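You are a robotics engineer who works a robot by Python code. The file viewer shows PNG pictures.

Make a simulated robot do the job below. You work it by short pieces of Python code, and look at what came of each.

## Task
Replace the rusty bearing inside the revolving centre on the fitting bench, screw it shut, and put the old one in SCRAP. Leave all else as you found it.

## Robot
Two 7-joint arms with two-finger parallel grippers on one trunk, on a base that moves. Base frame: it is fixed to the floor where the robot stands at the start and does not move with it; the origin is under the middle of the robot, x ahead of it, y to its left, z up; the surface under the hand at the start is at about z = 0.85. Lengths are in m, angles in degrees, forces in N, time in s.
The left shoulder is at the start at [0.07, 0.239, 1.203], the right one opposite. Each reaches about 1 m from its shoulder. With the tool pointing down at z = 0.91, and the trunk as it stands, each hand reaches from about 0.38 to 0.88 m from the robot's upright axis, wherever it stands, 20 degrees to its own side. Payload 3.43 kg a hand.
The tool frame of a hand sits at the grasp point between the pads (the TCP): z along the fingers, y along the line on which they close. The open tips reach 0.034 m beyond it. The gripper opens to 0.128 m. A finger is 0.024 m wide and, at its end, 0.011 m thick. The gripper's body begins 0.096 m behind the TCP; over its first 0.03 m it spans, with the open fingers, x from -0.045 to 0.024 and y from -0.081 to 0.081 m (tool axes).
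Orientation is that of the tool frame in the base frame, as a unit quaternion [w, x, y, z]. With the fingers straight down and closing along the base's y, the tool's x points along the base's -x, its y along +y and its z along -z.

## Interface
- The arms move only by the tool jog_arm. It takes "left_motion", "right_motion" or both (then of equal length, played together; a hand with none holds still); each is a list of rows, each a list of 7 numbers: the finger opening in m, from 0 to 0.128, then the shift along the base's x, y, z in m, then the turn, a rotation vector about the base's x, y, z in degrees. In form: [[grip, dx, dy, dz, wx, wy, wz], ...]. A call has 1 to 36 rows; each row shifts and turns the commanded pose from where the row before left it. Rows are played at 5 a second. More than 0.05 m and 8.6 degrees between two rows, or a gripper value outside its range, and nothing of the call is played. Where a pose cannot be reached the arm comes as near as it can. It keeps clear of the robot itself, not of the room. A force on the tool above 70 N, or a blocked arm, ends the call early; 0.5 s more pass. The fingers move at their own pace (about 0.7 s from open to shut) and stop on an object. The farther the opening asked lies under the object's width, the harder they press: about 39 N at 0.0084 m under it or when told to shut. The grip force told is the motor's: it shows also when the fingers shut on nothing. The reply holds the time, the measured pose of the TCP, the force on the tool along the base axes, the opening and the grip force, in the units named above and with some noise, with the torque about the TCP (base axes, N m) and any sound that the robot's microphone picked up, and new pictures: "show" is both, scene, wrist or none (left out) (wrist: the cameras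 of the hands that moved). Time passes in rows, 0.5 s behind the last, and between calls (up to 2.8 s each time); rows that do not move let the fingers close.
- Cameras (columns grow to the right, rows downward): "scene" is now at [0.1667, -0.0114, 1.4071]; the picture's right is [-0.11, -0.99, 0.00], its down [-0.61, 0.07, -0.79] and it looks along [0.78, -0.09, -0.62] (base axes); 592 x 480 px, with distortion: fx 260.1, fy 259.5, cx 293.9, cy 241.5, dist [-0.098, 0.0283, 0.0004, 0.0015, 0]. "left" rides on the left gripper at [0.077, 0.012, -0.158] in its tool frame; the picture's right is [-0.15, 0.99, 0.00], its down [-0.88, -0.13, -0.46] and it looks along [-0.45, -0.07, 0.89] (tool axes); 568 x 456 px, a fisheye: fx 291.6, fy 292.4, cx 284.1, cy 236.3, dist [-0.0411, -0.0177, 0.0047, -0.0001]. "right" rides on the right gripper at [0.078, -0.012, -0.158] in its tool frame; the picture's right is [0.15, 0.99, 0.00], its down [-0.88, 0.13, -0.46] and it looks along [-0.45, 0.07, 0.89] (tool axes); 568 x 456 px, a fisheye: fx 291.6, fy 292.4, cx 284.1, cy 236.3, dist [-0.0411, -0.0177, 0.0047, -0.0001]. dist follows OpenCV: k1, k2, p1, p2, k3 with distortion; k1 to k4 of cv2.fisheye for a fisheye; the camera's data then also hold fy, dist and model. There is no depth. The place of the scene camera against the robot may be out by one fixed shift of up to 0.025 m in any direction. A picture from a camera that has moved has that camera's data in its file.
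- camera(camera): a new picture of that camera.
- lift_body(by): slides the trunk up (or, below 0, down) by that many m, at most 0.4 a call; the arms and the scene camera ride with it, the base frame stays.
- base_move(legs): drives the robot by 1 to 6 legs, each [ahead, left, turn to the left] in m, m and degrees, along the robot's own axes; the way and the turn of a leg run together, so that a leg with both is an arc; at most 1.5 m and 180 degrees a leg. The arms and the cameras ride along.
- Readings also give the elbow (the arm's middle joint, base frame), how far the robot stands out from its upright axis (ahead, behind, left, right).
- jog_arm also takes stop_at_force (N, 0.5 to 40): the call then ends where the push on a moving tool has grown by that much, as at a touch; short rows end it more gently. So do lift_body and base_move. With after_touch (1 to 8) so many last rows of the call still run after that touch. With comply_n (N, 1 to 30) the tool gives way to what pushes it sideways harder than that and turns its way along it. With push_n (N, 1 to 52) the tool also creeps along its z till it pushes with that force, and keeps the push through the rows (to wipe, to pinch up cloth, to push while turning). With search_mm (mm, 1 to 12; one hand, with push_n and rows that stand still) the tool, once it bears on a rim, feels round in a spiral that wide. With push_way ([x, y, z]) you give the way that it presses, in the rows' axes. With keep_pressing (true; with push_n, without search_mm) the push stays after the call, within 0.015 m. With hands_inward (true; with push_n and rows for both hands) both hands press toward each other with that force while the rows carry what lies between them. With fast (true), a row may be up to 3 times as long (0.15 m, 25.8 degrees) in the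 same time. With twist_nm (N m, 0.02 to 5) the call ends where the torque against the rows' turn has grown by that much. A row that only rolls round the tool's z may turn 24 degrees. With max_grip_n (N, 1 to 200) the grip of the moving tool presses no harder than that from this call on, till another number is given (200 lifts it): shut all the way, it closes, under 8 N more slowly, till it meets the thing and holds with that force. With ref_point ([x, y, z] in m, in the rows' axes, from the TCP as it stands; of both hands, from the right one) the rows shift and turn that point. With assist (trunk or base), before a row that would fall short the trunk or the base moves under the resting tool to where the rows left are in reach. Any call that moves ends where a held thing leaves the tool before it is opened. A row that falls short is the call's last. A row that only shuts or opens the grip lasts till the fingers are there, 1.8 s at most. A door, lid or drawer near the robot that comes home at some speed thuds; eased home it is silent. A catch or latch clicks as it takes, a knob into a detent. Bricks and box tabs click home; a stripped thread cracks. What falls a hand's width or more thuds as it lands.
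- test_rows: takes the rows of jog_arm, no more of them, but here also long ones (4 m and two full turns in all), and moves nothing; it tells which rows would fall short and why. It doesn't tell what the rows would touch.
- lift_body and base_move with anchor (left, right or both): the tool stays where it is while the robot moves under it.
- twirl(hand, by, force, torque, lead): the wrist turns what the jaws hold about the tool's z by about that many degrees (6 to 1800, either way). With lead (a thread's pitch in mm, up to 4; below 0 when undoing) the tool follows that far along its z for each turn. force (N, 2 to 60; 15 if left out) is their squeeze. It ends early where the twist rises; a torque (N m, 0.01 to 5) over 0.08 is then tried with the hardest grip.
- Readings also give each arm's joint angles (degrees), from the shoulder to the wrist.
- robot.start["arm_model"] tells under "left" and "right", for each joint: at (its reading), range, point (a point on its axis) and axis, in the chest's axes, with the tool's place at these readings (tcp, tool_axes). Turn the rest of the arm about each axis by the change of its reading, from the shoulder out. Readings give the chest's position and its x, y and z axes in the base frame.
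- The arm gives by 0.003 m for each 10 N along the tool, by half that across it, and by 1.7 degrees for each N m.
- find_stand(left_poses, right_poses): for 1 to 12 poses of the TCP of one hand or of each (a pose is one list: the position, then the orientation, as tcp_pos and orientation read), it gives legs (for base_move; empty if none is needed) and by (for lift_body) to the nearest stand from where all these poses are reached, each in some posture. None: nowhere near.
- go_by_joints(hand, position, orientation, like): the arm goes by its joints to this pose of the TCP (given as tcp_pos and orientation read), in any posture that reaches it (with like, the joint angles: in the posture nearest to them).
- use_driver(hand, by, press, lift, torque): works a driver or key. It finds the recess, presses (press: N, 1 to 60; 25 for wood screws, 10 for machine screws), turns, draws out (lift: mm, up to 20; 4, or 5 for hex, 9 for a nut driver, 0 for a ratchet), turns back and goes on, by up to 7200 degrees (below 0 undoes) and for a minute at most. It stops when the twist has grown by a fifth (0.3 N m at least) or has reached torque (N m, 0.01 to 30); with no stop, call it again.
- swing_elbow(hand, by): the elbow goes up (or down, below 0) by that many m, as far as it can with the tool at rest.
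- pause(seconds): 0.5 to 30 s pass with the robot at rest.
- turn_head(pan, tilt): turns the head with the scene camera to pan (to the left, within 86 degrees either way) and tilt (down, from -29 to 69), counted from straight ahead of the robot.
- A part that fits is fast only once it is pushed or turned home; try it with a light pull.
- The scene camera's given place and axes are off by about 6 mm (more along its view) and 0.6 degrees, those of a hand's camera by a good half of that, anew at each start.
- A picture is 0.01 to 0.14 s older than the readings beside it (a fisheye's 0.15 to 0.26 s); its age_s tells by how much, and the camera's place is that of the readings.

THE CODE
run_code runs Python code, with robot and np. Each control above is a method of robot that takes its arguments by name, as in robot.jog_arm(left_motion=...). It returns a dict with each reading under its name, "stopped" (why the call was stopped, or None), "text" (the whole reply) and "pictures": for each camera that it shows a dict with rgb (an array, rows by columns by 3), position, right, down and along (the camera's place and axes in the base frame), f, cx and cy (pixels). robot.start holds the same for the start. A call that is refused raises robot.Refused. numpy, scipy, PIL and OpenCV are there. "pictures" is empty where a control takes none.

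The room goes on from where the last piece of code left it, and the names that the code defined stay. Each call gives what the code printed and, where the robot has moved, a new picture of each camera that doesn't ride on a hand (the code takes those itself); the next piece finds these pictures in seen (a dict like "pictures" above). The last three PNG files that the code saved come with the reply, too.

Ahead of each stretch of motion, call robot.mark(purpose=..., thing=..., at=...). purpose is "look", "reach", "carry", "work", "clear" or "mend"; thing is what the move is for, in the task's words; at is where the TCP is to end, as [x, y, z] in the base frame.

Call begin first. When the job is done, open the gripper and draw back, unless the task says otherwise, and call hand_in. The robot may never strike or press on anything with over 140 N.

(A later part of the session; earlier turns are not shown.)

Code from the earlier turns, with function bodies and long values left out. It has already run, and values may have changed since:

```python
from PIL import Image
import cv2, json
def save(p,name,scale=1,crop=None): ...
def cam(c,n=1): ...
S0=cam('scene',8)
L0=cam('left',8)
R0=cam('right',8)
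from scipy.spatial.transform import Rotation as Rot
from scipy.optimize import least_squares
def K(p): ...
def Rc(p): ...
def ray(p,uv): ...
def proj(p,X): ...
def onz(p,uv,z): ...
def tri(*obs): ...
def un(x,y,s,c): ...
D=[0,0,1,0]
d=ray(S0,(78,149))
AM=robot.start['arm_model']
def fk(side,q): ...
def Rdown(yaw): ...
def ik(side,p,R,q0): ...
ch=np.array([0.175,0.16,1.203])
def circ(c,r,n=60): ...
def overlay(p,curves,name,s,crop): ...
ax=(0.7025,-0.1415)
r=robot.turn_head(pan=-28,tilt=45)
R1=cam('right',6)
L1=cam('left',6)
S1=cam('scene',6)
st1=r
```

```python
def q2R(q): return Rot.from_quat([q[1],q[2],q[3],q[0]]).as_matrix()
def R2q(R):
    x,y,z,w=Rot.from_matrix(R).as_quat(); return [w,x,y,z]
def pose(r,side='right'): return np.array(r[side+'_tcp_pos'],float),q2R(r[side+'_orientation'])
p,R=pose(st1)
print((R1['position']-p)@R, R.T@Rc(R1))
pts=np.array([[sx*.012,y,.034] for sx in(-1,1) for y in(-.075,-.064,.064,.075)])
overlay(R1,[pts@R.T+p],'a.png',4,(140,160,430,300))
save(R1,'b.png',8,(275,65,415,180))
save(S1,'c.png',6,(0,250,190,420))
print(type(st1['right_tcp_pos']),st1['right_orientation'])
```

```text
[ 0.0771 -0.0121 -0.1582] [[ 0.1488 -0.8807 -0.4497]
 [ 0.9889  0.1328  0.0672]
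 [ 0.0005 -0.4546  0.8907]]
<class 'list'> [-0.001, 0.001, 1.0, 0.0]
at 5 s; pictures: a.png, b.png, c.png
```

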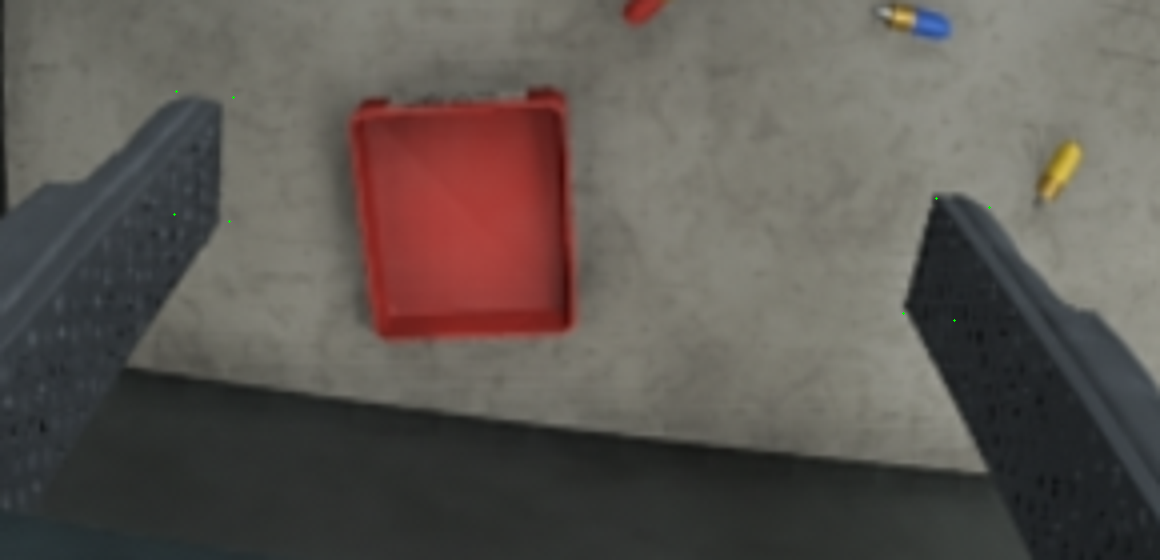

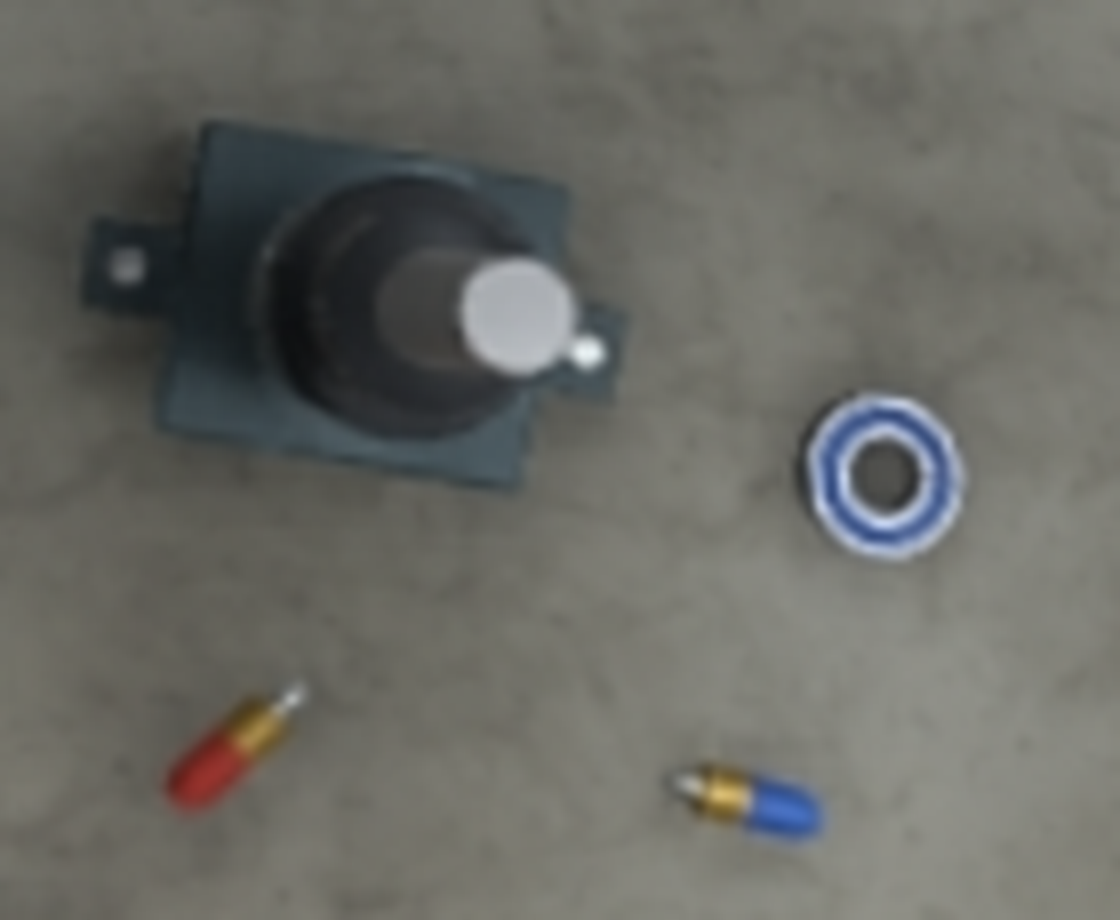

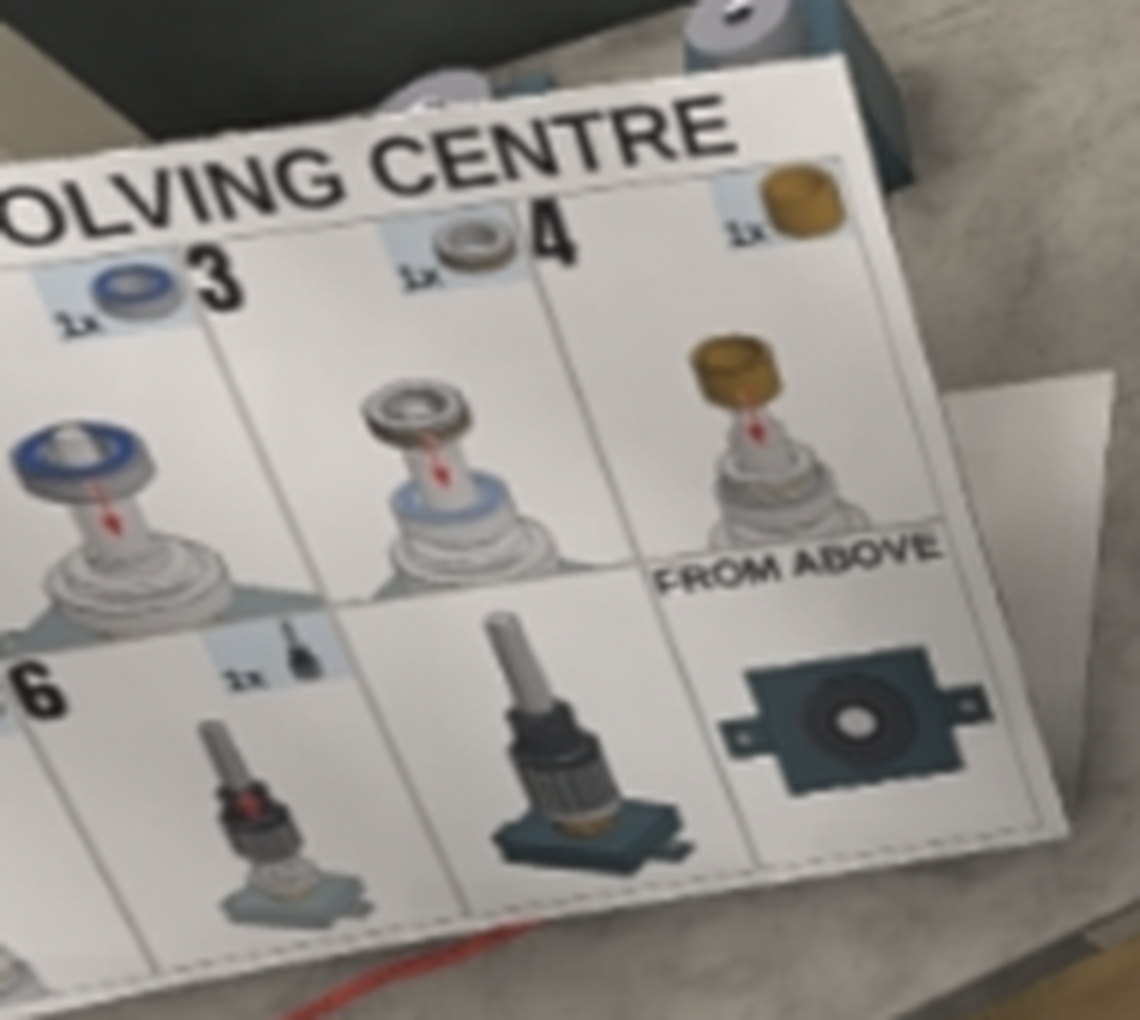

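```python
print('top',onz(R1,un(518,315,8,(275,65)),1.068),'bearing',onz(R1,un(885,476,8,(275,65)),0.861))
a=onz(R1,un(127,265,8,(275,65)),0.856);b=onz(R1,un(588,352,8,(275,65)),0.856);print(a,b,(a+b)/2)
print('card TR',tri((S1,un(843,55,6,(0,250))),(L1,un(373,243,2,(0,0))),(S0,un(737,133,5,(20,170)))))
for u,v in [((353,112),(131,483)),((565,103),(178,456)),((575,333),(222,536)),((375,338),(175,555))]:
    print('bin',tri((R1,un(*u,4,(140,160))),(L1,un(*v,2,(0,0)))))
ch=np.array([0.177,0.16,1.282])
q0=np.array(st1['right_joint angles'])
for seed in ([125,40,-70,108,-40,96,56.],[119,52,-85,109,-69,96,56.]):
    q,e=ik('right',np.array([0.704,-0.141,1.17])-ch,Rdown(180),np.array(seed))
    print(q.round(0),e)
    for s in np.linspace(0,1,7):
        a,b,c=fk('right',q0+(q-q0)*s); print('  ',a+ch,b[:,2],c[3]+ch)
    if seed[0]==125: qlike=q
```

```text
top [ 0.7096 -0.1432  1.068 ] bearing [ 0.724  -0.0042  0.861 ]
[ 0.7102 -0.1995  0.856 ] [ 0.7108 -0.085   0.856 ] [ 0.7105 -0.1422  0.856 ]
card TR (array([0.7153, 0.2203, 1.1284]), [array([-2., -0.]), array([-2.9,  1.6]), array([0.2, 1.1])])
bin (array([ 0.9054, -0.2973,  0.8772]), [array([-0.1,  0.8]), array([-0.1, -0.6])])
bin (array([ 0.8875, -0.192 ,  0.8696]), [array([-0. ,  0.2]), array([-0. , -0.1])])
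bin (array([ 1.0069, -0.1688,  0.8761]), [array([ 0.2, -2.1]), array([0.3, 1.8])])
bin (array([ 1.0277, -0.2764,  0.8756]), [array([ 0.2, -1.5]), array([0.2, 1.2])])
[107.  55. -93. 113. -77.  96.  59.] 0.000935948399960872
   [ 0.7885 -0.2004  1.2775] [ 0.0076  0.0004 -1.    ] [0.6375 0.0641 1.3649]
   [ 0.6026 -0.3336  1.4428] [-0.2892 -0.3997 -0.8699] [ 0.6535 -0.0225  1.3891]
   [ 0.4189 -0.2663  1.5656] [-0.6788 -0.3051 -0.668 ] [ 0.6523 -0.1066  1.405 ]
   [ 0.3697 -0.0874  1.5851] [-0.7813  0.1128 -0.614 ] [ 0.637  -0.1878  1.4105]
   [0.4718 0.0409 1.496 ] [-0.5258  0.4187 -0.7405] [ 0.6085 -0.2666  1.4049]
   [0.6237 0.0162 1.3397] [-0.1747  0.3501 -0.9203] [ 0.5651 -0.342   1.3881]
   [ 0.704 -0.141  1.17 ] [-0.  0. -1.] [ 0.5046 -0.4104  1.3611]
[108.  55. -95. 113. -76.  95.  59.] 0.000302694876394696
   [ 0.7885 -0.2004  1.2775] [ 0.0076  0.0004 -1.    ] [0.6375 0.0641 1.3649]
   [ 0.6017 -0.3337  1.4464] [-0.2842 -0.4073 -0.868 ] [ 0.653  -0.0223  1.391 ]
   [ 0.4157 -0.2645  1.5702] [-0.6762 -0.3156 -0.6657] [ 0.6512 -0.1061  1.4086]
   [ 0.3657 -0.0831  1.588 ] [-0.7819  0.1044 -0.6146] [ 0.6356 -0.1871  1.4156]
   [0.4694 0.0456 1.497 ] [-0.5263  0.4131 -0.7432] [ 0.6069 -0.2658  1.4109]
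   [0.6233 0.0189 1.34  ] [-0.1742  0.3464 -0.9218] [ 0.5634 -0.3414  1.3944]
   [ 0.704 -0.141  1.17 ] [-0.  0. -1.] [ 0.503  -0.4102  1.3669]
at 5 s; pictures: none, as the robot has not moved
```

```python
def ike(side,p,R,q0,ey):
    lo,hi=np.array(AM[side]['range']).T
    def f(q):
        a,b,c=fk(side,q); return np.r_[(a-p)*1000,Rot.from_matrix(b@R.T).as_rotvec()*300,(c[3][1]-ey)*100,(q-q0)*0.001]
    s=least_squares(f,np.clip(q0,lo+1,hi-1),bounds=(lo,hi)); return s.x,np.linalg.norm(s.fun[:7])
qe,e=ike('right',np.array([0.706,-0.142,1.16])-ch,Rdown(180),qlike,-0.32-ch[1]); print(qe.round(0),e,fk('right',qe)[2][3]+ch)
for yaw in (90,-90):
    qm,e=ike('right',np.array([0.76,-0.17,1.22])-ch,Rdown(yaw),np.array([130,10,0,90,10,70,90.]),-0.13-ch[1]); print(yaw,qm.round(0),e)
    if qm[6]>20 and e<1: qmid=qm;ymid=yaw
for qa,qb in ((q0,qe),(q0,qmid),(qmid,qe)):
    print()
    for s in np.linspace(0,1,5):
        a,b,c=fk('right',qa+(qb-qa)*s); print('  ',a+ch,b[:,2],c[3]+ch)
```

```text
[ 142.   40. -147.  113.  -59.   63.   46.] 2.194821963801902 [ 0.4711 -0.3418  1.5342]
90 [ 95. -23.  70.  90.  84. 115.  20.] 50.4941126377525
-90 [ 93. -23.  67. 107.  83. 115. 172.] 110.37865814682506
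Traceback (most recent call last):
  File "code9", line 11, in <module>
    for qa,qb in ((q0,qe),(q0,qmid),(qmid,qe)):
                              ^^^^
NameError: name 'qmid' is not defined
at 5 s; pictures: none, as the robot has not moved
```

```python
qe,e=ike('right',np.array([0.706,-0.142,1.18])-ch,Rdown(180),qlike,-0.385-ch[1]); print(qe.round(0),e,fk('right',qe)[2][3]+ch)
robot.mark(purpose='reach',thing='housing of the revolving centre',at=[0.706,-0.142,1.18])
try:
    r=robot.go_by_joints(hand='right',position=[0.706,-0.142,1.18],orientation=R2q(Rdown(180)),like=[float(v) for v in qe]); last=r; print(r['text'])
except robot.Refused as ex: print('refused',ex)
```

```text
[ 132.   49. -127.  112.  -66.   78.   52.] 0.00046918439030233026 [ 0.4775 -0.385   1.4718]
refused it found no way there; nothing moved
at 5 s; pictures: scene
```

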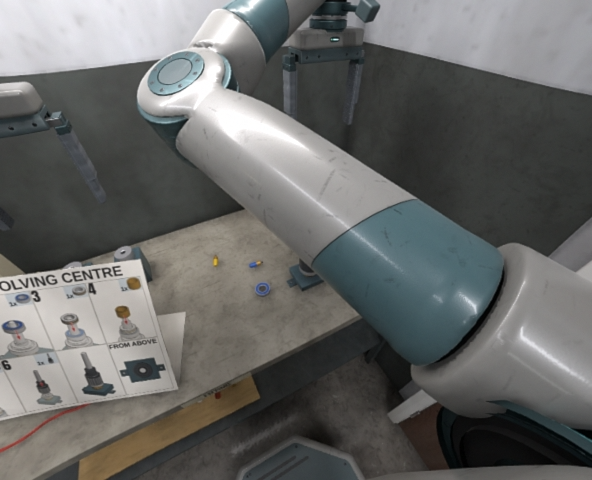

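```python
from scipy.optimize import minimize
lo,hi=np.array(AM['right']['range']).T
def segd(p,a,b):
    t=np.clip((p-a)@(b-a)/((b-a)@(b-a)+1e-12),0,1); return np.linalg.norm(p-a-t*(b-a))
top=np.array([0.706,-0.142,1.068])
def pathinfo(qs,n=7,verbose=False):
    L=0;pen=0
    for qa,qb in zip(qs[:-1],qs[1:]):
        F=[fk('right',qa+(qb-qa)*s) for s in np.linspace(0,1,n)]
        P=np.array([f[0]+ch for f in F]); L+=np.linalg.norm(np.diff(P,axis=0),axis=1).sum()
        for f,p in zip(F,P):
            el=f[2][3]+ch;wr=f[2][5]+ch
            dev=segd(p,P[0],P[-1]); cl=min(segd(top,el,wr)-0.07,segd(top,wr,p)-0.02)
            pen+=max(0,dev-0.11)**2+max(0,0.08-cl)**2+max(0,min(P[0,2],P[-1,2])-0.02-p[2])**2+max(0,1.02-el[2])**2+max(0,-0.3-p[1])**2+max(0,p[1]-0.0)**2+max(0,p[0]-0.95)**2
            if verbose: print(p,f[1][:,2],el,round(dev,3),round(cl,3))
    return L,pen
best=[]
for name,qend in [('yaw180',qe),('yaw0 flip',qe+np.array([0,0,0,0,180,-2*qe[5],0]))]:
    f=lambda q:(lambda a:a[0]+300*a[1])(pathinfo([q0,q*100,qend],5))+0.0003*(np.abs(q*100-q0).sum()+np.abs(q*100-qend).sum())
    s=minimize(f,np.array([60,10,-15,100,10,100,90.])/100 if name=='yaw180' else np.array([50,10,-15,80,100,0,80.])/100,bounds=list(zip((lo+8)/100,(hi-8)/100)),method='L-BFGS-B',options=dict(maxiter=60))
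    print(name,(s.x*100).round(0),pathinfo([q0,s.x*100,qend],5,True)); best.append(s.x*100)
```

```text
[ 0.7885 -0.2004  1.2775] [ 0.0076  0.0004 -1.    ] [0.6375 0.0641 1.3649] 0.0 0.213
[ 0.6344 -0.3273  1.3588] [-0.2051 -0.3794 -0.9022] [ 0.6638 -0.0119  1.3208] 0.164 0.217
[ 0.4961 -0.3012  1.4299] [-0.4997 -0.5453 -0.6731] [ 0.6706 -0.0853  1.267 ] 0.186 0.14
[ 0.4208 -0.1992  1.428 ] [-0.7169 -0.5549 -0.4221] [ 0.6575 -0.1567  1.2083] 0.111 0.079
[ 0.3775 -0.1237  1.3477] [-0.8193 -0.5412 -0.1892] [ 0.623  -0.2273  1.1512] 0.0 0.075
[ 0.3775 -0.1237  1.3477] [-0.8193 -0.5412 -0.1892] [ 0.623  -0.2273  1.1512] 0.0 0.075
[ 0.3792 -0.0171  1.3223] [-0.9155 -0.2425 -0.3211] [ 0.6283 -0.2647  1.2556] 0.109 0.166
[0.4501 0.0359 1.2489] [-0.7864  0.028  -0.6172] [ 0.6017 -0.3042  1.3497] 0.174 0.244
[ 0.579  -0.005   1.1885] [-0.4282  0.1233 -0.8952] [ 0.5486 -0.3448  1.4243] 0.14 0.202
[ 0.706 -0.142  1.18 ] [-0.  0. -1.] [ 0.4775 -0.385   1.4718] 0.0 0.092
yaw180 [ 67.  23. -38. 136.  18. 107. 113.] (np.float64(1.178151682861094), np.float64(0.01572743772969468))
[ 0.7885 -0.2004  1.2775] [ 0.0076  0.0004 -1.    ] [0.6375 0.0641 1.3649] 0.0 0.213
[ 0.7223 -0.355   1.402 ] [-0.0826 -0.7698 -0.633 ] [ 0.6684 -0.0548  1.2434] 0.209 0.129
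[ 0.7672 -0.2343  1.4404] [-0.0369 -0.9456  0.3235] [ 0.6232 -0.1679  1.1063] 0.168 0.023
[ 0.7921 -0.0541  1.1385] [ 0.6475 -0.3238  0.6899] [ 0.4997 -0.2842  1.0066] 0.146 0.082
[ 0.4464 -0.0828  0.7566] [ 0.9356  0.2758 -0.2207] [ 0.3351 -0.3976  1.0087] 0.0 0.383
[ 0.4464 -0.0828  0.7566] [ 0.9356  0.2758 -0.2207] [ 0.3351 -0.3976  1.0087] 0.0 0.383
[0.5959 0.0212 0.785 ] [ 0.6471  0.7093 -0.2796] [ 0.4532 -0.3945  1.0804] 0.161 0.235
[0.6843 0.0437 0.8619] [ 0.2773  0.7982 -0.5348] [ 0.5257 -0.3914  1.1999] 0.211 0.046
[ 0.727  -0.0222  0.9889] [ 0.057   0.5133 -0.8564] [ 0.535  -0.3882  1.3409] 0.155 0.044
[ 0.7059 -0.142   1.18  ] [-0.     -0.0001 -1.    ] [ 0.4775 -0.385   1.4718] 0.0 0.092
yaw0 flip [  22.   51. -124.  114.   99.   89.   80.] (np.float64(1.891574040855335), np.float64(0.04101188978576406))
at 5 s; pictures: none, as the robot has not moved
```

```python
qf,e=ike('right',np.array([0.706,-0.142,1.18])-ch,Rdown(0),qe+np.array([0,0,0,0,180,-2*qe[5],0]),-0.385-ch[1]); print(qf.round(0),e)
print(pathinfo([q0,qf],11,True))
try:
    r=robot.go_by_joints(hand='right',position=[0.706,-0.142,1.18],orientation=R2q(Rdown(0)),like=[float(v) for v in qf]); last=r; print(r['text'])
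except robot.Refused as ex: print('refused',ex)
```

```text
[ 132.   49. -127.  112.  114.  -78.   52.] 4.271311741212435e-07
[ 0.7885 -0.2004  1.2775] [ 0.0076  0.0004 -1.    ] [0.6375 0.0641 1.3649] 0.0 0.213
[ 0.7596 -0.3513  1.4539] [ 0.2632 -0.5709 -0.7778] [0.6431 0.0174 1.3995] 0.234 0.303
[ 0.6495 -0.4141  1.67  ] [ 0.1916 -0.9528 -0.2357] [ 0.6411 -0.0276  1.4309] 0.468 0.316
[ 0.5014 -0.3482  1.8607] [-0.1195 -0.9225  0.367 ] [ 0.6335 -0.0713  1.4577] 0.667 0.333
[ 0.3887 -0.1685  1.968 ] [-0.4252 -0.4671  0.7753] [ 0.6218 -0.1143  1.4791] 0.799 0.351
[0.3717 0.0552 1.9645] [-0.4943  0.2031  0.8453] [ 0.6068 -0.1576  1.4946] 0.843 0.368
[0.4605 0.23   1.8584] [-0.2651  0.7706  0.5796] [ 0.5888 -0.202   1.5038] 0.794 0.385
[0.6069 0.2859 1.684 ] [0.115  0.9888 0.0955] [ 0.5675 -0.2477  1.5064] 0.659 0.402
[0.7324 0.2088 1.4862] [ 0.3884  0.8118 -0.436 ] [ 0.5421 -0.2943  1.5022] 0.459 0.412
[0.7714 0.0423 1.3074] [ 0.3554  0.3997 -0.845 ] [ 0.5122 -0.3407  1.4907] 0.228 0.289
[ 0.706 -0.142  1.18 ] [ 0. -0. -1.] [ 0.4776 -0.385   1.4717] 0.0 0.092
(np.float64(2.3817147553460254), np.float64(2.5710286419248876))
refused it found no way there; nothing moved
at 5 s; pictures: scene
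```

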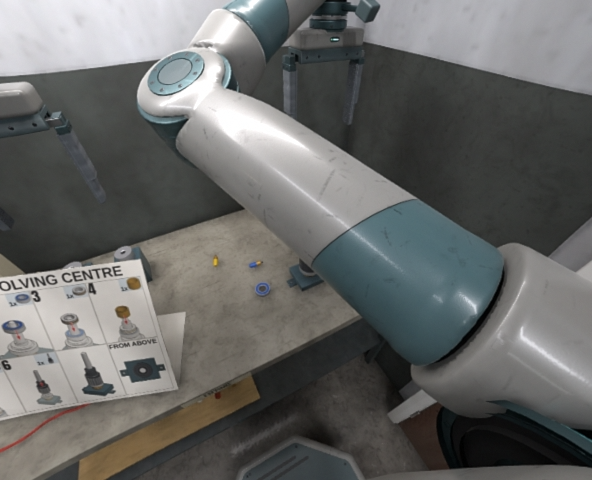

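```python
def fkb(side,Q):
    m=AM[side];Q=np.atleast_2d(Q);n=len(Q);R=np.tile(np.eye(3),(n,1,1));t=np.zeros((n,3));pts=[]
    for i in range(7):
        p=np.array(m['point'][i]);a=np.array(m['axis'][i]);a=a/np.linalg.norm(a)
        pts.append(R@p+t)
        Kx=np.array([[0,-a[2],a[1]],[a[2],0,-a[0]],[-a[1],a[0],0]]);th=np.radians(Q[:,i]-m['at'][i])[:,None,None]
        Ri=np.eye(3)+np.sin(th)*Kx+(1-np.cos(th))*(Kx@Kx)
        t=np.einsum('nij,nj->ni',R,p-Ri@p)+t;R=R@Ri
    return R@np.array(m['tcp'])+t,R@np.array(m['tool_axes']).T,np.stack(pts,1)
def segdb(p,a,b):
    d=b-a;t=np.clip(((p-a)*d).sum(-1)/((d*d).sum(-1)+1e-12),0,1);return np.linalg.norm(p-a-t[...,None]*d,axis=-1)
def pcost(qs,verbose=False):
    L=0;pen=0;rl=lambda x:(np.maximum(0,x)**2).sum()
    for qa,qb in zip(qs[:-1],qs[1:]):
        P,R,J=fkb('right',np.linspace(qa,qb,9));P=P+ch;el=J[:,3]+ch;wr=J[:,5]+ch
        L+=np.linalg.norm(np.diff(P,axis=0),axis=1).sum()+0.002*np.linalg.norm(qb-qa)
        dev=segdb(P,P[0],P[-1]);cl=np.minimum(segdb(top,el,wr)-0.07,segdb(top,wr,P)-0.02)
        pen+=rl(dev-0.14)+rl(0.08-cl)+rl(min(P[0,2],P[-1,2])-0.02-P[:,2])+rl(1.02-el[:,2])+rl(-0.31-P[:,1])+rl(P[:,1]-0.02)+rl(P[:,0]-0.95)+rl(-0.39-el[:,1])
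        if verbose:
            for i in range(0,9,2): print(P[i],R[i][:,2],el[i],dev[i].round(3),cl[i].round(3))
    return L,pen
sol={}
for seeds in ([[50,10,-15,90,100,0,80.]],[[65,-5,25,90,90,45,100.],[65,30,-60,100,105,-35,65]]):
    x0=np.array(seeds).ravel()/100;n=len(seeds)
    f=lambda x:(lambda a:a[0]+300*a[1])(pcost([q0,*(x.reshape(-1,7)*100),qf]))
    s=minimize(f,x0,bounds=list(zip((lo+8)/100,(hi-8)/100))*n,method='L-BFGS-B',options=dict(maxiter=200))
    sol[n]=s.x.reshape(-1,7)*100;print(sol[n].round(0),pcost([q0,*sol[n],qf],True))
```

```text
[ 0.7885 -0.2004  1.2775] [ 0.0076  0.0004 -1.    ] [0.6375 0.0641 1.3649] 0.0 0.213
[ 0.8126 -0.2692  1.4399] [ 0.0064 -0.7931 -0.6091] [ 0.6653 -0.011   1.2869] 0.178 0.188
[ 0.9011 -0.1455  1.4261] [ 0.0167 -0.9569  0.2899] [ 0.6586 -0.0806  1.1802] 0.194 0.066
[ 0.9518 -0.0637  1.1272] [ 0.4336 -0.3764  0.8188] [ 0.603  -0.1646  1.0666] 0.21 -0.011
[ 0.7957 -0.1914  0.7632] [0.8546 0.3335 0.3981] [ 0.4976 -0.2679  0.9934] 0.0 0.185
[ 0.7957 -0.1914  0.7632] [0.8546 0.3335 0.3981] [ 0.4976 -0.2679  0.9934] 0.0 0.185
[ 0.9549 -0.1558  0.8056] [ 0.9267  0.3645 -0.0924] [ 0.5714 -0.2996  1.117 ] 0.168 0.095
[ 0.9767 -0.0971  0.902 ] [ 0.7055  0.4671 -0.5331] [ 0.5896 -0.3299  1.253 ] 0.222 0.038
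[ 0.8728 -0.0745  1.0358] [ 0.3104  0.4144 -0.8556] [ 0.5544 -0.3584  1.3778] 0.159 0.126
[ 0.706 -0.142  1.18 ] [ 0. -0. -1.] [ 0.4776 -0.385   1.4717] 0.0 0.092
[[  45.   29. -139.   45.  111.  100.   83.]] (np.float64(2.682359084060422), np.float64(0.05212201845669025))
[ 0.7885 -0.2004  1.2775] [ 0.0076  0.0004 -1.    ] [0.6375 0.0641 1.3649] 0.0 0.213
[ 0.8064 -0.262   1.3532] [ 0.0648 -0.4802 -0.8748] [0.648  0.0509 1.3272] 0.091 0.258
[ 0.8312 -0.261   1.4445] [ 0.1029 -0.8447 -0.5253] [0.6535 0.0409 1.285 ] 0.137 0.219
[ 0.8697 -0.1879  1.5166] [ 0.1764 -0.9833 -0.0459] [0.6534 0.0328 1.238 ] 0.11 0.179
[ 0.9171 -0.0526  1.5312] [ 0.3141 -0.8526  0.4177] [0.6467 0.025  1.1866] 0.0 0.143
[ 0.9171 -0.0526  1.5312] [ 0.3141 -0.8526  0.4177] [0.6467 0.025  1.1866] 0.0 0.143
[ 0.9382 -0.0521  1.6406] [ 0.3725 -0.4294  0.8228] [ 0.6629 -0.0868  1.2   ] 0.111 0.079
[ 0.9473 -0.0145  1.663 ] [0.447  0.1426 0.8831] [ 0.6496 -0.1985  1.2205] 0.14 0.102
[ 0.9506 -0.0008  1.5876] [0.5597 0.6109 0.56  ] [ 0.6069 -0.3025  1.2439] 0.084 0.187
[ 0.9219 -0.0534  1.4493] [0.6048 0.7964 0.0037] [ 0.5371 -0.3913  1.266 ] 0.0 0.268
[ 0.9219 -0.0534  1.4493] [0.6048 0.7964 0.0037] [ 0.5371 -0.3913  1.266 ] 0.0 0.268
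[0.8759 0.0143 1.3694] [ 0.4594  0.8071 -0.371 ] [ 0.5401 -0.3864  1.321 ] 0.089 0.284
[0.8252 0.0122 1.2836] [ 0.319   0.6331 -0.7053] [ 0.5309 -0.3837  1.3751] 0.114 0.271
[ 0.7707 -0.0476  1.2155] [ 0.1736  0.3342 -0.9264] [ 0.5099 -0.3832  1.426 ] 0.08 0.167
[ 0.706 -0.142  1.18 ] [ 0. -0. -1.] [ 0.4776 -0.385   1.4717] 0.0 0.092
[[ 72. -13. -18.  72.  85.  79.  96.]
 [ 83.  50. -51.  91. 111. -36.  70.]] (np.float64(1.984746630869111), np.float64(7.866523752393939e-06))
at 5 s; pictures: none, as the robot has not moved
```

```python
cands=[(sum(np.array(pcost([q0,*sol[2],qf]))*[1,300]),sol[2])]
for seeds in ([[50,-5,10,110,90,45,100.],[50,30,-40,115,105,-35,65]],[[60,-15,10,95,90,70,100.],[45,20,-20,120,105,-10,65]]):
    s=minimize(f,np.array(seeds).ravel()/100,bounds=list(zip((lo+8)/100,(hi-8)/100))*2,method='L-BFGS-B',options=dict(maxiter=200))
    cands.append((s.fun,s.x.reshape(-1,7)*100))
print([(round(c[0],3),c[1].round(0)) for c in cands])
cands=[c for c in cands if pcost([q0,*c[1],qf])[1]<1e-4]
via=min(cands,key=lambda c:c[0])[1]; print(pcost([q0,*via,qf],True))
robot.mark(purpose='reach',thing='housing of the revolving centre',at=[0.706,-0.142,1.18])
try:
    for q in [*via,qf]:
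        p,R,_=fk('right',q)
        if q is qf: p,R=np.array([0.706,-0.142,1.18])-ch,Rdown(0)
        r=robot.go_by_joints(hand='right',position=[float(v) for v in p+ch],orientation=[float(v) for v in R2q(R)],like=[float(v) for v in q]); last=r
        print(r['stopped'],r['right_joint angles'],r['right_tcp_pos'])
        if r['stopped']: break
    print(r['text'])
except robot.Refused as ex: print('refused',ex)
```

```text
[(np.float64(1.987), array([[ 72., -13., -18.,  72.,  85.,  79.,  96.],
       [ 83.,  50., -51.,  91., 111., -36.,  70.]])), (np.float64(1.987), array([[ 72., -13., -18.,  72.,  85.,  79.,  96.],
       [ 83.,  50., -51.,  91., 111., -36.,  70.]])), (np.float64(2.397), array([[ 49., -15., -22., 136.,  92.,  70.,  97.],
       [ 42.,  46.,  12., 136., 101., -95.,  74.]]))]
[ 0.7885 -0.2004  1.2775] [ 0.0076  0.0004 -1.    ] [0.6375 0.0641 1.3649] 0.0 0.213
[ 0.8064 -0.262   1.3532] [ 0.0648 -0.4802 -0.8748] [0.648  0.0509 1.3272] 0.091 0.258
[ 0.8312 -0.261   1.4445] [ 0.1029 -0.8447 -0.5253] [0.6535 0.0409 1.285 ] 0.137 0.219
[ 0.8697 -0.1879  1.5166] [ 0.1764 -0.9833 -0.0459] [0.6534 0.0328 1.238 ] 0.11 0.179
[ 0.9171 -0.0526  1.5312] [ 0.3141 -0.8526  0.4177] [0.6467 0.025  1.1866] 0.0 0.143
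[ 0.9171 -0.0526  1.5312] [ 0.3141 -0.8526  0.4177] [0.6467 0.025  1.1866] 0.0 0.143
[ 0.9382 -0.0521  1.6406] [ 0.3725 -0.4294  0.8228] [ 0.6629 -0.0868  1.2   ] 0.111 0.079
[ 0.9473 -0.0145  1.663 ] [0.447  0.1426 0.8831] [ 0.6496 -0.1985  1.2205] 0.14 0.102
[ 0.9506 -0.0008  1.5876] [0.5597 0.6109 0.56  ] [ 0.6069 -0.3025  1.2439] 0.084 0.187
[ 0.9219 -0.0534  1.4493] [0.6048 0.7964 0.0037] [ 0.5371 -0.3913  1.266 ] 0.0 0.268
[ 0.9219 -0.0534  1.4493] [0.6048 0.7964 0.0037] [ 0.5371 -0.3913  1.266 ] 0.0 0.268
[0.8759 0.0143 1.3694] [ 0.4594  0.8071 -0.371 ] [ 0.5401 -0.3864  1.321 ] 0.089 0.284
[0.8252 0.0122 1.2836] [ 0.319   0.6331 -0.7053] [ 0.5309 -0.3837  1.3751] 0.114 0.271
[ 0.7707 -0.0476  1.2155] [ 0.1736  0.3342 -0.9264] [ 0.5099 -0.3832  1.426 ] 0.08 0.167
[ 0.706 -0.142  1.18 ] [ 0. -0. -1.] [ 0.4776 -0.385   1.4717] 0.0 0.092
(np.float64(1.984746630869111), np.float64(7.866523752393939e-06))
refused it found no way there; nothing moved
at 5 s; pictures: scene
```

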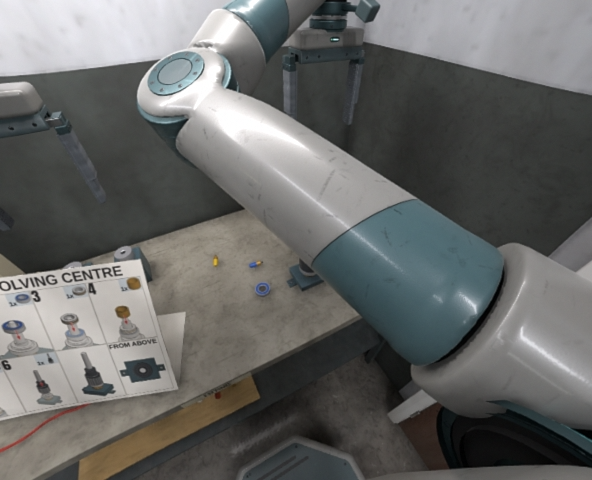

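```python
def rows_from(poses,p0,R0,grip):
    rows=[]
    for p,R in poses:
        rows.append([float(grip)]+[float(v) for v in p-p0]+[float(v) for v in np.degrees(Rot.from_matrix(R@R0.T).as_rotvec())]); p0,R0=p,R
    return rows
qs=[q0,*via,qf]
Q=np.vstack([np.linspace(a,b,9)[1:] for a,b in zip(qs[:-1],qs[1:])])
P,RR,J=fkb('right',Q)
p0,R0_=pose(last)
rows=rows_from(list(zip(P+ch,RR)),p0,R0_,0.128)
print(robot.test_rows(right_motion=rows)['text'])
print(robot.test_rows(right_motion=rows[:8])['text'])
print(robot.test_rows(right_motion=rows[:16])['text'])
print(robot.test_rows(right_motion=[[0.128,-0.088,0.057,-0.1,0,0,0]])['text'])
```

```text
every row is in reach
every row is in reach
every row is in reach
right hand would fall short: row 1 (row 1: joint 2, 6 at its end (1 is at the shoulder); short by 0.144 m and 0.0 degrees; another posture of the arm reaches the last pose; with assist the robot looks for a place from which the rows are in reach)
at 5 s; pictures: scene
```

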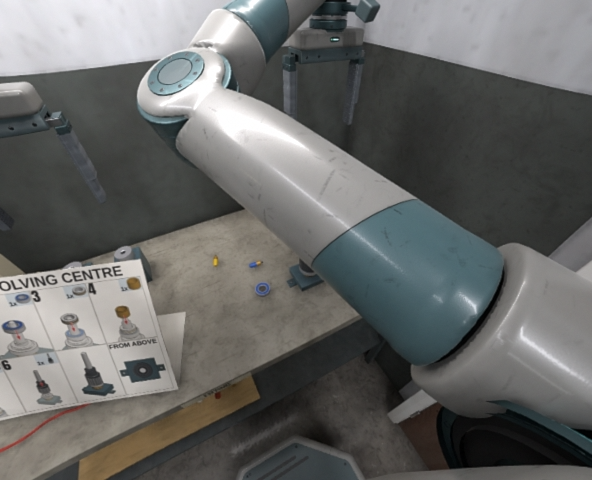

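```python
Qd=np.vstack([np.linspace(a,b,201)[1:] for a,b in zip(qs[:-1],qs[1:])])
Pd,Rd,Jd=fkb('right',Qd); Pd=Pd+ch
idx=[];pp,Rp=p0,R0_
for i in range(len(Qd)):
    if i==len(Qd)-1 or np.linalg.norm(Pd[i+1]-pp)>0.047 or np.degrees(Rot.from_matrix(Rd[i+1]@Rp.T).magnitude())>8.4:
        idx.append(i);pp,Rp=Pd[i],Rd[i]
rows=rows_from([(Pd[i],Rd[i]) for i in idx],p0,R0_,0.128); print(len(rows))
for k,row in enumerate(rows): row[0]=0.128 if k<len(rows)-12 else 0.07
robot.mark(purpose='reach',thing='housing of the revolving centre',at=[0.706,-0.142,1.18])
done=0
for end in (15,26,38,len(rows)):
    r=robot.jog_arm(right_motion=rows[done:end]); last=r; done=end
    plan=Jd[idx[end-1],3]+ch
    print(end,r['stopped'],r['right_joint angles'],r['right_tcp_pos'],Pd[idx[end-1]],r['right_elbow'],plan)
    el=r['right_elbow']
    if r['stopped'] or np.linalg.norm(el-plan)>0.09 or el[1]<-0.41: break
print(r['text'])
```

```text
46
15 None [72.5, -12.9, -16.6, 73.5, 85.4, 79.9, 94.5] [0.9154, -0.0631, 1.533] [ 0.9143 -0.062   1.5326] [0.6462, 0.023, 1.1889] [0.6473 0.0255 1.1898]
26 None [79.0, 25.8, -38.9, 84.5, 103.5, 11.9, 78.3] [0.9531, -0.0068, 1.6428] [ 0.95   -0.0033  1.6449] [0.633, -0.2484, 1.2349] [ 0.6368 -0.2393  1.2293]
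38 None [88.3, 46.9, -59.5, 100.4, 101.6, -62.5, 68.1] [0.8519, 0.02, 1.3261] [0.8509 0.0215 1.3256] [0.5548, -0.3751, 1.2945] [ 0.537  -0.3847  1.3483]
46 None [99.2, 54.5, -79.8, 113.2, 101.7, -103.7, 60.3] [0.7061, -0.1427, 1.1821] [ 0.706 -0.142  1.18 ] [0.5099, -0.4103, 1.3324] [ 0.4776 -0.385   1.4717]
t: 18.8
left_tcp_pos: [0.7875, 0.3063, 1.2404]
left_orientation: [-0.001, -0.001, 1.0, 0.0]
left_contact_force: [0.0, -1.3, 0.2]
left_torque: [0.01, -0.02, -0.01]
left_width: 0.1283
left_grip_force: 0.0
left_joint angles: [116.2, 29.8, -99.6, 91.6, 112.6, -93.1, 60.5]
left_elbow: [0.5924, 0.5846, 1.4507]
right_tcp_pos: [0.7061, -0.1427, 1.1821]
right_orientation: [0.003, -0.002, 1.0, -0.001]
right_contact_force: [0.1, -0.5, 0.2]
right_torque: [0.01, 0.02, 0.02]
right_width: 0.0701
right_grip_force: 0.0
right_joint angles: [99.2, 54.5, -79.8, 113.2, 101.7, -103.7, 60.3]
right_elbow: [0.5099, -0.4103, 1.3324]
right joints allow a turn about the tool's z of: [110.0, -230.0]
trunk travel left (down, up): [-0.764, 0.176]
robot x, y, heading: [0.1693, 0.1563, -0.4]
stands out: [0.671, 0.299, 0.501, 0.647]
chest position: [0.1753, 0.1583, 1.2836]
chest axes: [[1.0, -0.0001, -0.0042], [0.0001, 1.0, 0.0005], [0.0042, -0.0005, 1.0]]
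head pan, tilt: [-28.1, 45.0]
at 19 s; pictures: scene
```

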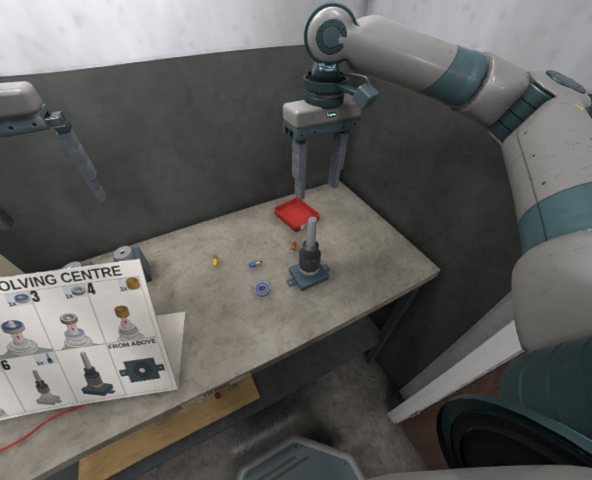

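```python
R2=cam('right',8); L2=cam('left',6); S2=cam('scene',6); st2=last
save(R2,'a.png',2); save(R2,'b.png',6,(200,70,440,230)); save(S2,'c.png',9,(240,185,350,305))
print(robot.camera(camera='right')['pictures']['right']['position'],robot.camera(camera='right')['pictures']['right']['position'],R2['position'])
```

```text
[ 0.629  -0.1546  1.3385] [ 0.629  -0.1546  1.3385] [ 0.629  -0.1546  1.3385]
at 19 s; pictures: a.png, b.png, c.png
```

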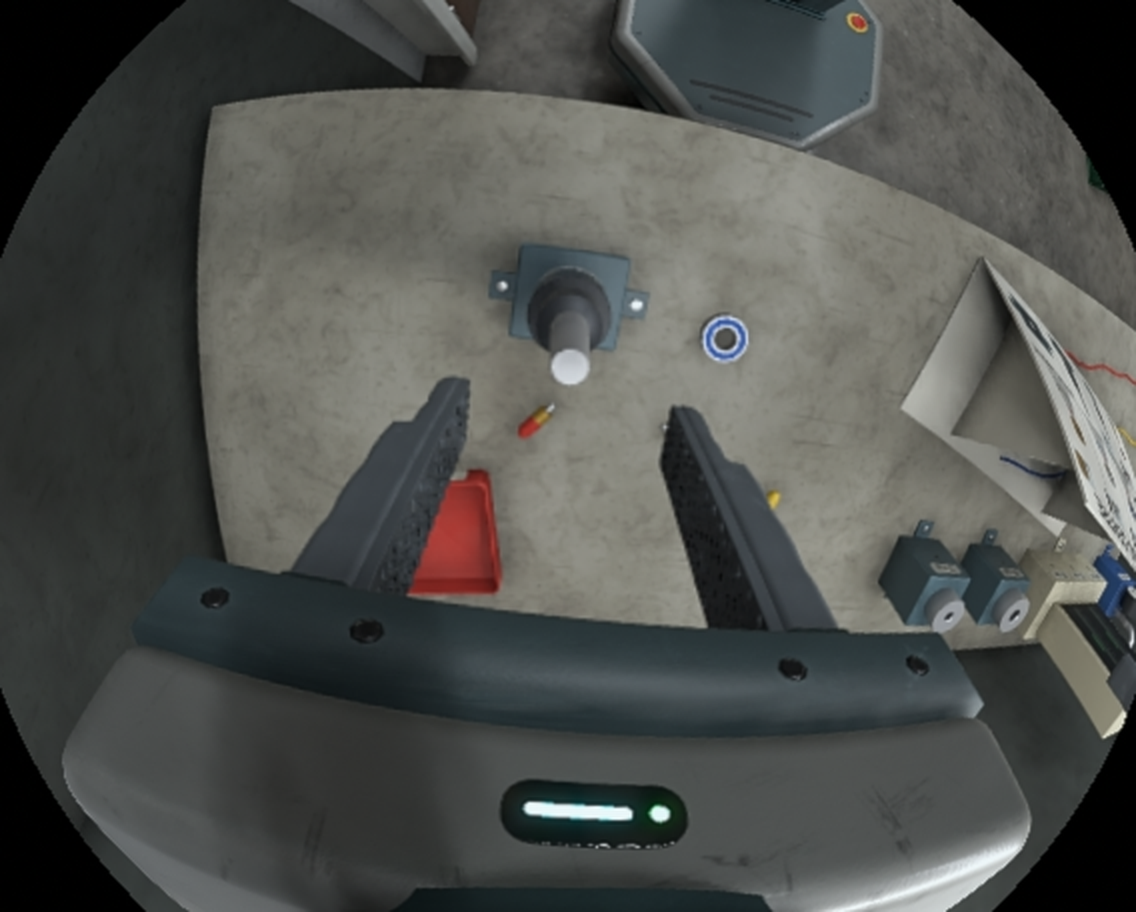

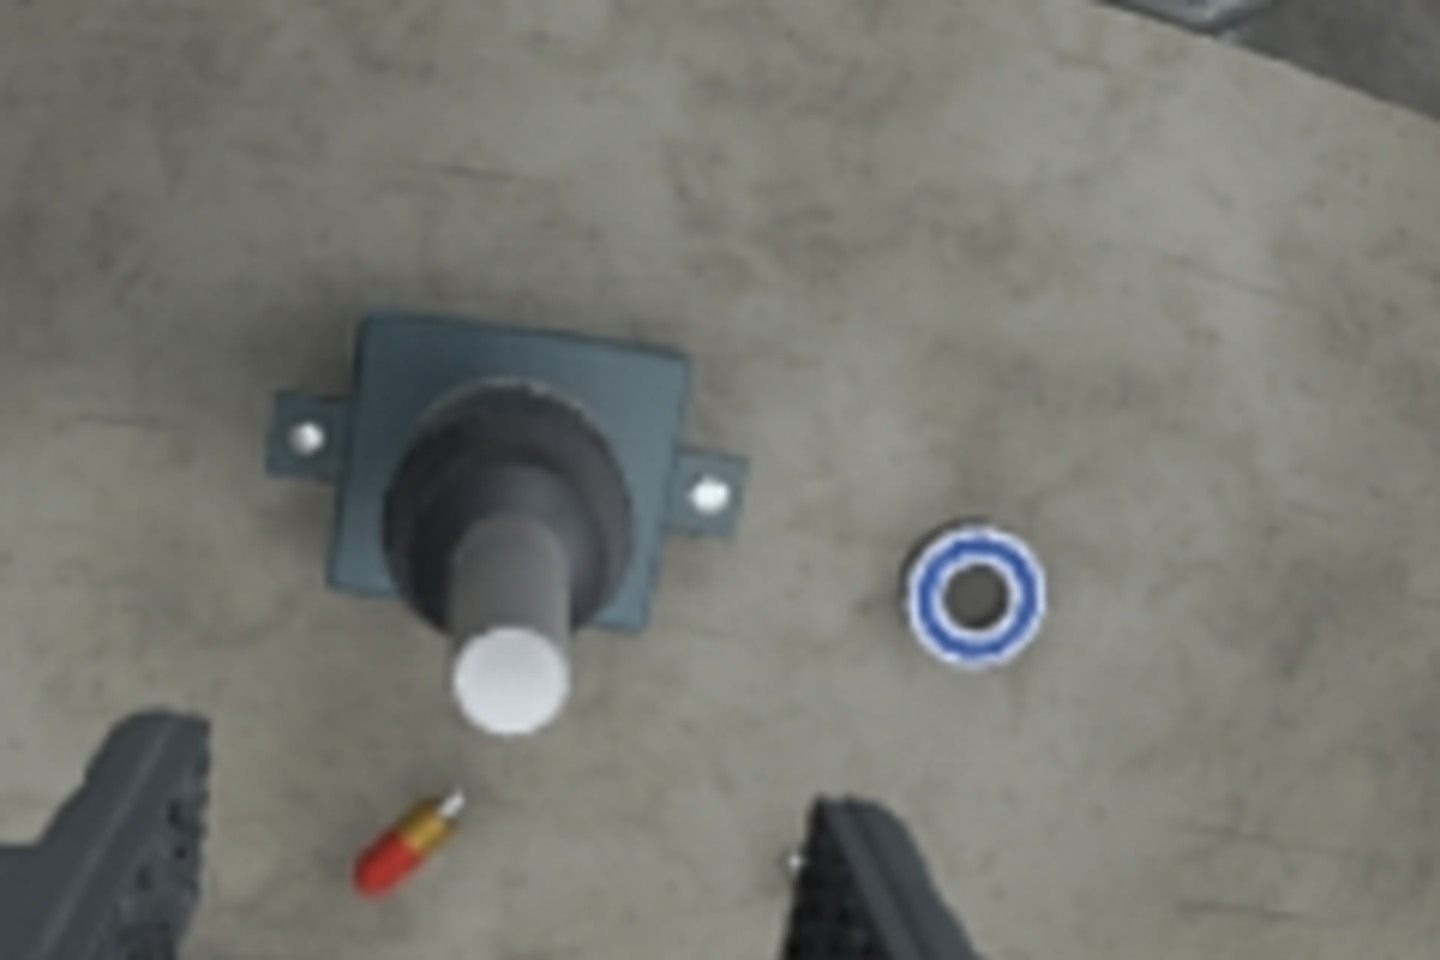

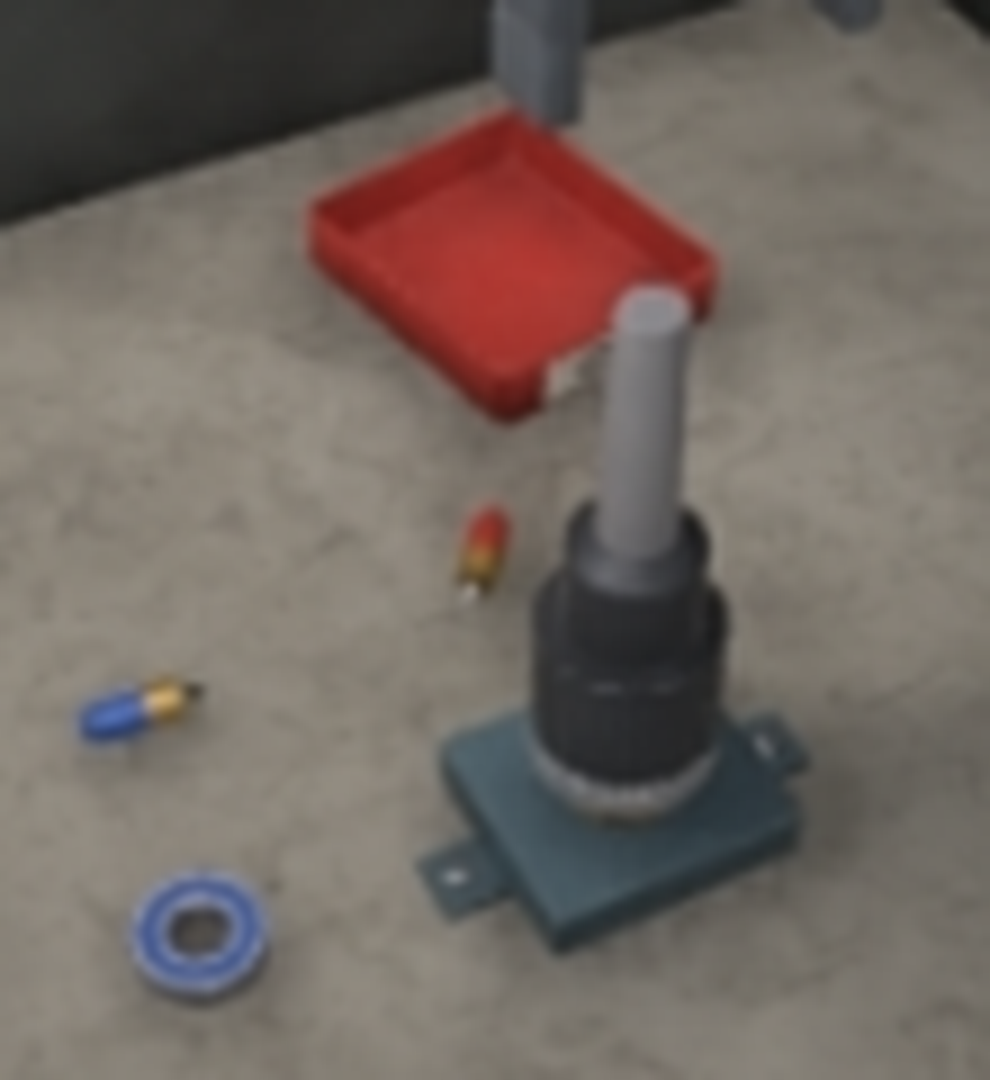

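```python
PICS=dict(R0=(R0,'R'),R1=(R1,'R'),R2=(R2,'R'),L0=(L0,'L'),L1=(L1,'L'),S0=(S0,'S'),S2=(S2,'S'))
OBS=[]
def ob(pic,s,c,**k):
    for n,uv in k.items(): OBS.append((pic,n,un(*uv,s,c)))
ob('S0',8,(230,190),bear=(320,620),sL=(547,651),sR=(853,623))
ob('L0',7,(70,180),bear=(973,280),top=(108,748),sL=(686,262))
ob('R0',6,(280,170),bear=(990,345),sR=(500,207))
ob('R1',8,(275,65),bear=(885,476),top=(518,315),sR=(127,265),sL=(588,352))
ob('R2',6,(200,70),bear=(976,597),top=(511,681),sR=(307,437),sL=(709,494))
ob('S2',9,(240,185),bear=(200,930),top=(652,309),sR=(766,745),sL=(456,877))
ob('L1',2,(0,0),bear=(261.5,282),top=(50,359),sL=(206,287))
FING=[((0.012,-0.064,0.034),un(221,103,4,(140,160))),((-0.012,-0.064,0.034),un(219,220,4,(140,160))),((0.012,0.064,0.034),un(933,194,4,(140,160))),((-0.012,0.064,0.034),un(905,307,4,(140,160))),
      ((0.012,-0.035,0.034),un(211,716,6,(200,70))),((0.012,0.035,0.034),un(815,794,6,(200,70))),((-0.012,0.035,0.034),un(660,465,2,(0,0)))]
ms=[(lambda p,R:((P_['position']-p)@R,R.T@Rc(P_)))(*pose(s_)) for P_,s_ in ((R0,robot.start),(R1,st1),(R2,st2))]
print([m[0] for m in ms])
CP=np.mean([m[0] for m in ms],0); CR=Rot.from_matrix([m[1] for m in ms]).mean().as_matrix()
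def mk(p,pos,R):
    q=dict(p);q['position']=np.array(pos);q['right'],q['down'],q['along']=R.T;return q
def corr(p,e):
    R=Rc(p);return mk(p,p['position']+R@e[:3]*1e-3,R@Rot.from_rotvec(np.radians(e[3:6])).as_matrix())
TC=mk(R0,CP,CR)
def bundle():
    names=sorted({o[1] for o in OBS});pn=list(PICS)
    X0=np.array([tri(*[(PICS[o[0]][0],o[2]) for o in OBS if o[1]==n])[0] for n in names])
    def unpack(x):
        M=dict(R=x[0:6],L=x[6:12],S=x[12:18]);fp=x[18:21];E=x[21:21+6*len(pn)].reshape(-1,6);X=X0+x[21+6*len(pn):].reshape(-1,3)*1e-3
        return M,fp,E,dict(zip(names,X))
    def f(x):
        M,fp,E,X=unpack(x);C={n:corr(PICS[n][0],M[PICS[n][1]]+E[i]) for i,n in enumerate(pn)}
        res=[(proj(C[a],X[n])-uv)/0.35 for a,n,uv in OBS]
        T=corr(TC,M['R'])
        res+=[(proj(T,np.array(p)+np.array([np.sign(p[0])*fp[0],np.sign(p[1])*fp[1],fp[2]])*1e-3)-uv)/0.6 for p,uv in FING]
        res+=[M['R']/[2,2,2,.3,.3,.3],M['L']/[2,2,2,.3,.3,.3],M['S']/[12,12,12,.6,.6,.6],fp/0.6,(E/[.5,.5,.5,.1,.1,.1]).ravel(),[(X['sL'][2]-X['sR'][2])/3e-4],((X['sL']+X['sR'])[:2]/2-X['top'][:2])/5e-4]
        return np.concatenate(res)
    s=least_squares(f,np.zeros(21+6*len(pn)+3*len(names)));M,fp,E,X=unpack(s.x)
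    print(M,fp,X,'rms',np.sqrt(np.mean(s.fun**2)),s.fun[:2*len(OBS)+2*len(FING)].round(1),sep='\n');return M,X
M,X=bundle()
R2c=corr(R2,M['R']);S2c=corr(S2,M['S']);L0c=corr(L0,M['L'])
ax=X['top'][:2]
cs=[circ((*ax,z),r,40) for z,r in [(X['top'][2],.009),(0.987,.0115),(0.981,.019),(0.948,.027),(0.903,.027),(0.893,.028)]]
overlay(S2c,cs,'a.png',9,(240,185,350,305)); overlay(L0c,cs,'b.png',7,(70,180,240,310)); overlay(R2c,cs+[circ(X['bear'],0.02),circ(X['bear'],0.0095)],'c.png',7,(230,100,390,210))
print(onz(R2c,un(420,80,2,(0,0)),0),onz(R2c,un(213,106,2,(0,0)),0.85),onz(R2c,un(222,540,2,(0,0)),0.85))
```

```text
[array([ 0.0755, -0.0137, -0.1592]), array([ 0.0771, -0.0121, -0.1582]), array([ 0.0762, -0.0119, -0.1568])]
{'R': array([ 1.8115,  0.012 ,  0.1951,  0.1935, -0.1511,  0.4803]), 'L': array([ 1.6587,  2.4783,  0.4656, -0.0333, -0.0756, -0.3076]), 'S': array([-5.3269,  4.8535, 15.6152, -0.4989,  0.2186, -0.1357])}
[-0.3235  0.7552  0.0081]
{'bear': array([ 0.7242, -0.0028,  0.8624]), 'sL': array([ 0.7093, -0.0834,  0.8555]), 'sR': array([ 0.7088, -0.1971,  0.8556]), 'top': array([ 0.709 , -0.1406,  1.0675])}
rms
0.5859446555173449
[ 1.   0.7  0.  -1.2 -0.1  0.7 -0.7  0.7  1.2 -0.4  0.1  0.3  0.  -0.1
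 -0.3 -0.2 -0.3  0.3  0.9  0.4  0.1  0.6 -0.8 -1.1  0.6  0.6 -0.5 -0.6
 -0.6 -0.2  0.7  0.  -0.2 -0.1 -0.3 -0.3 -0.5  0.2  0.3  0.1  0.5 -1.3
 -1.3  0.4  0.   0.3  0.5 -1.   0.   0.5  0.7  0.4 -0.6  0.4  0.1  0.1
  0.4  0.8 -1.  -0.8]
[ 0.3663 -0.5313  0.    ] [ 0.5398 -0.5052  0.85  ] [ 1.0236 -0.5105  0.85  ]
at 19 s; pictures: a.png, b.png, c.png
```

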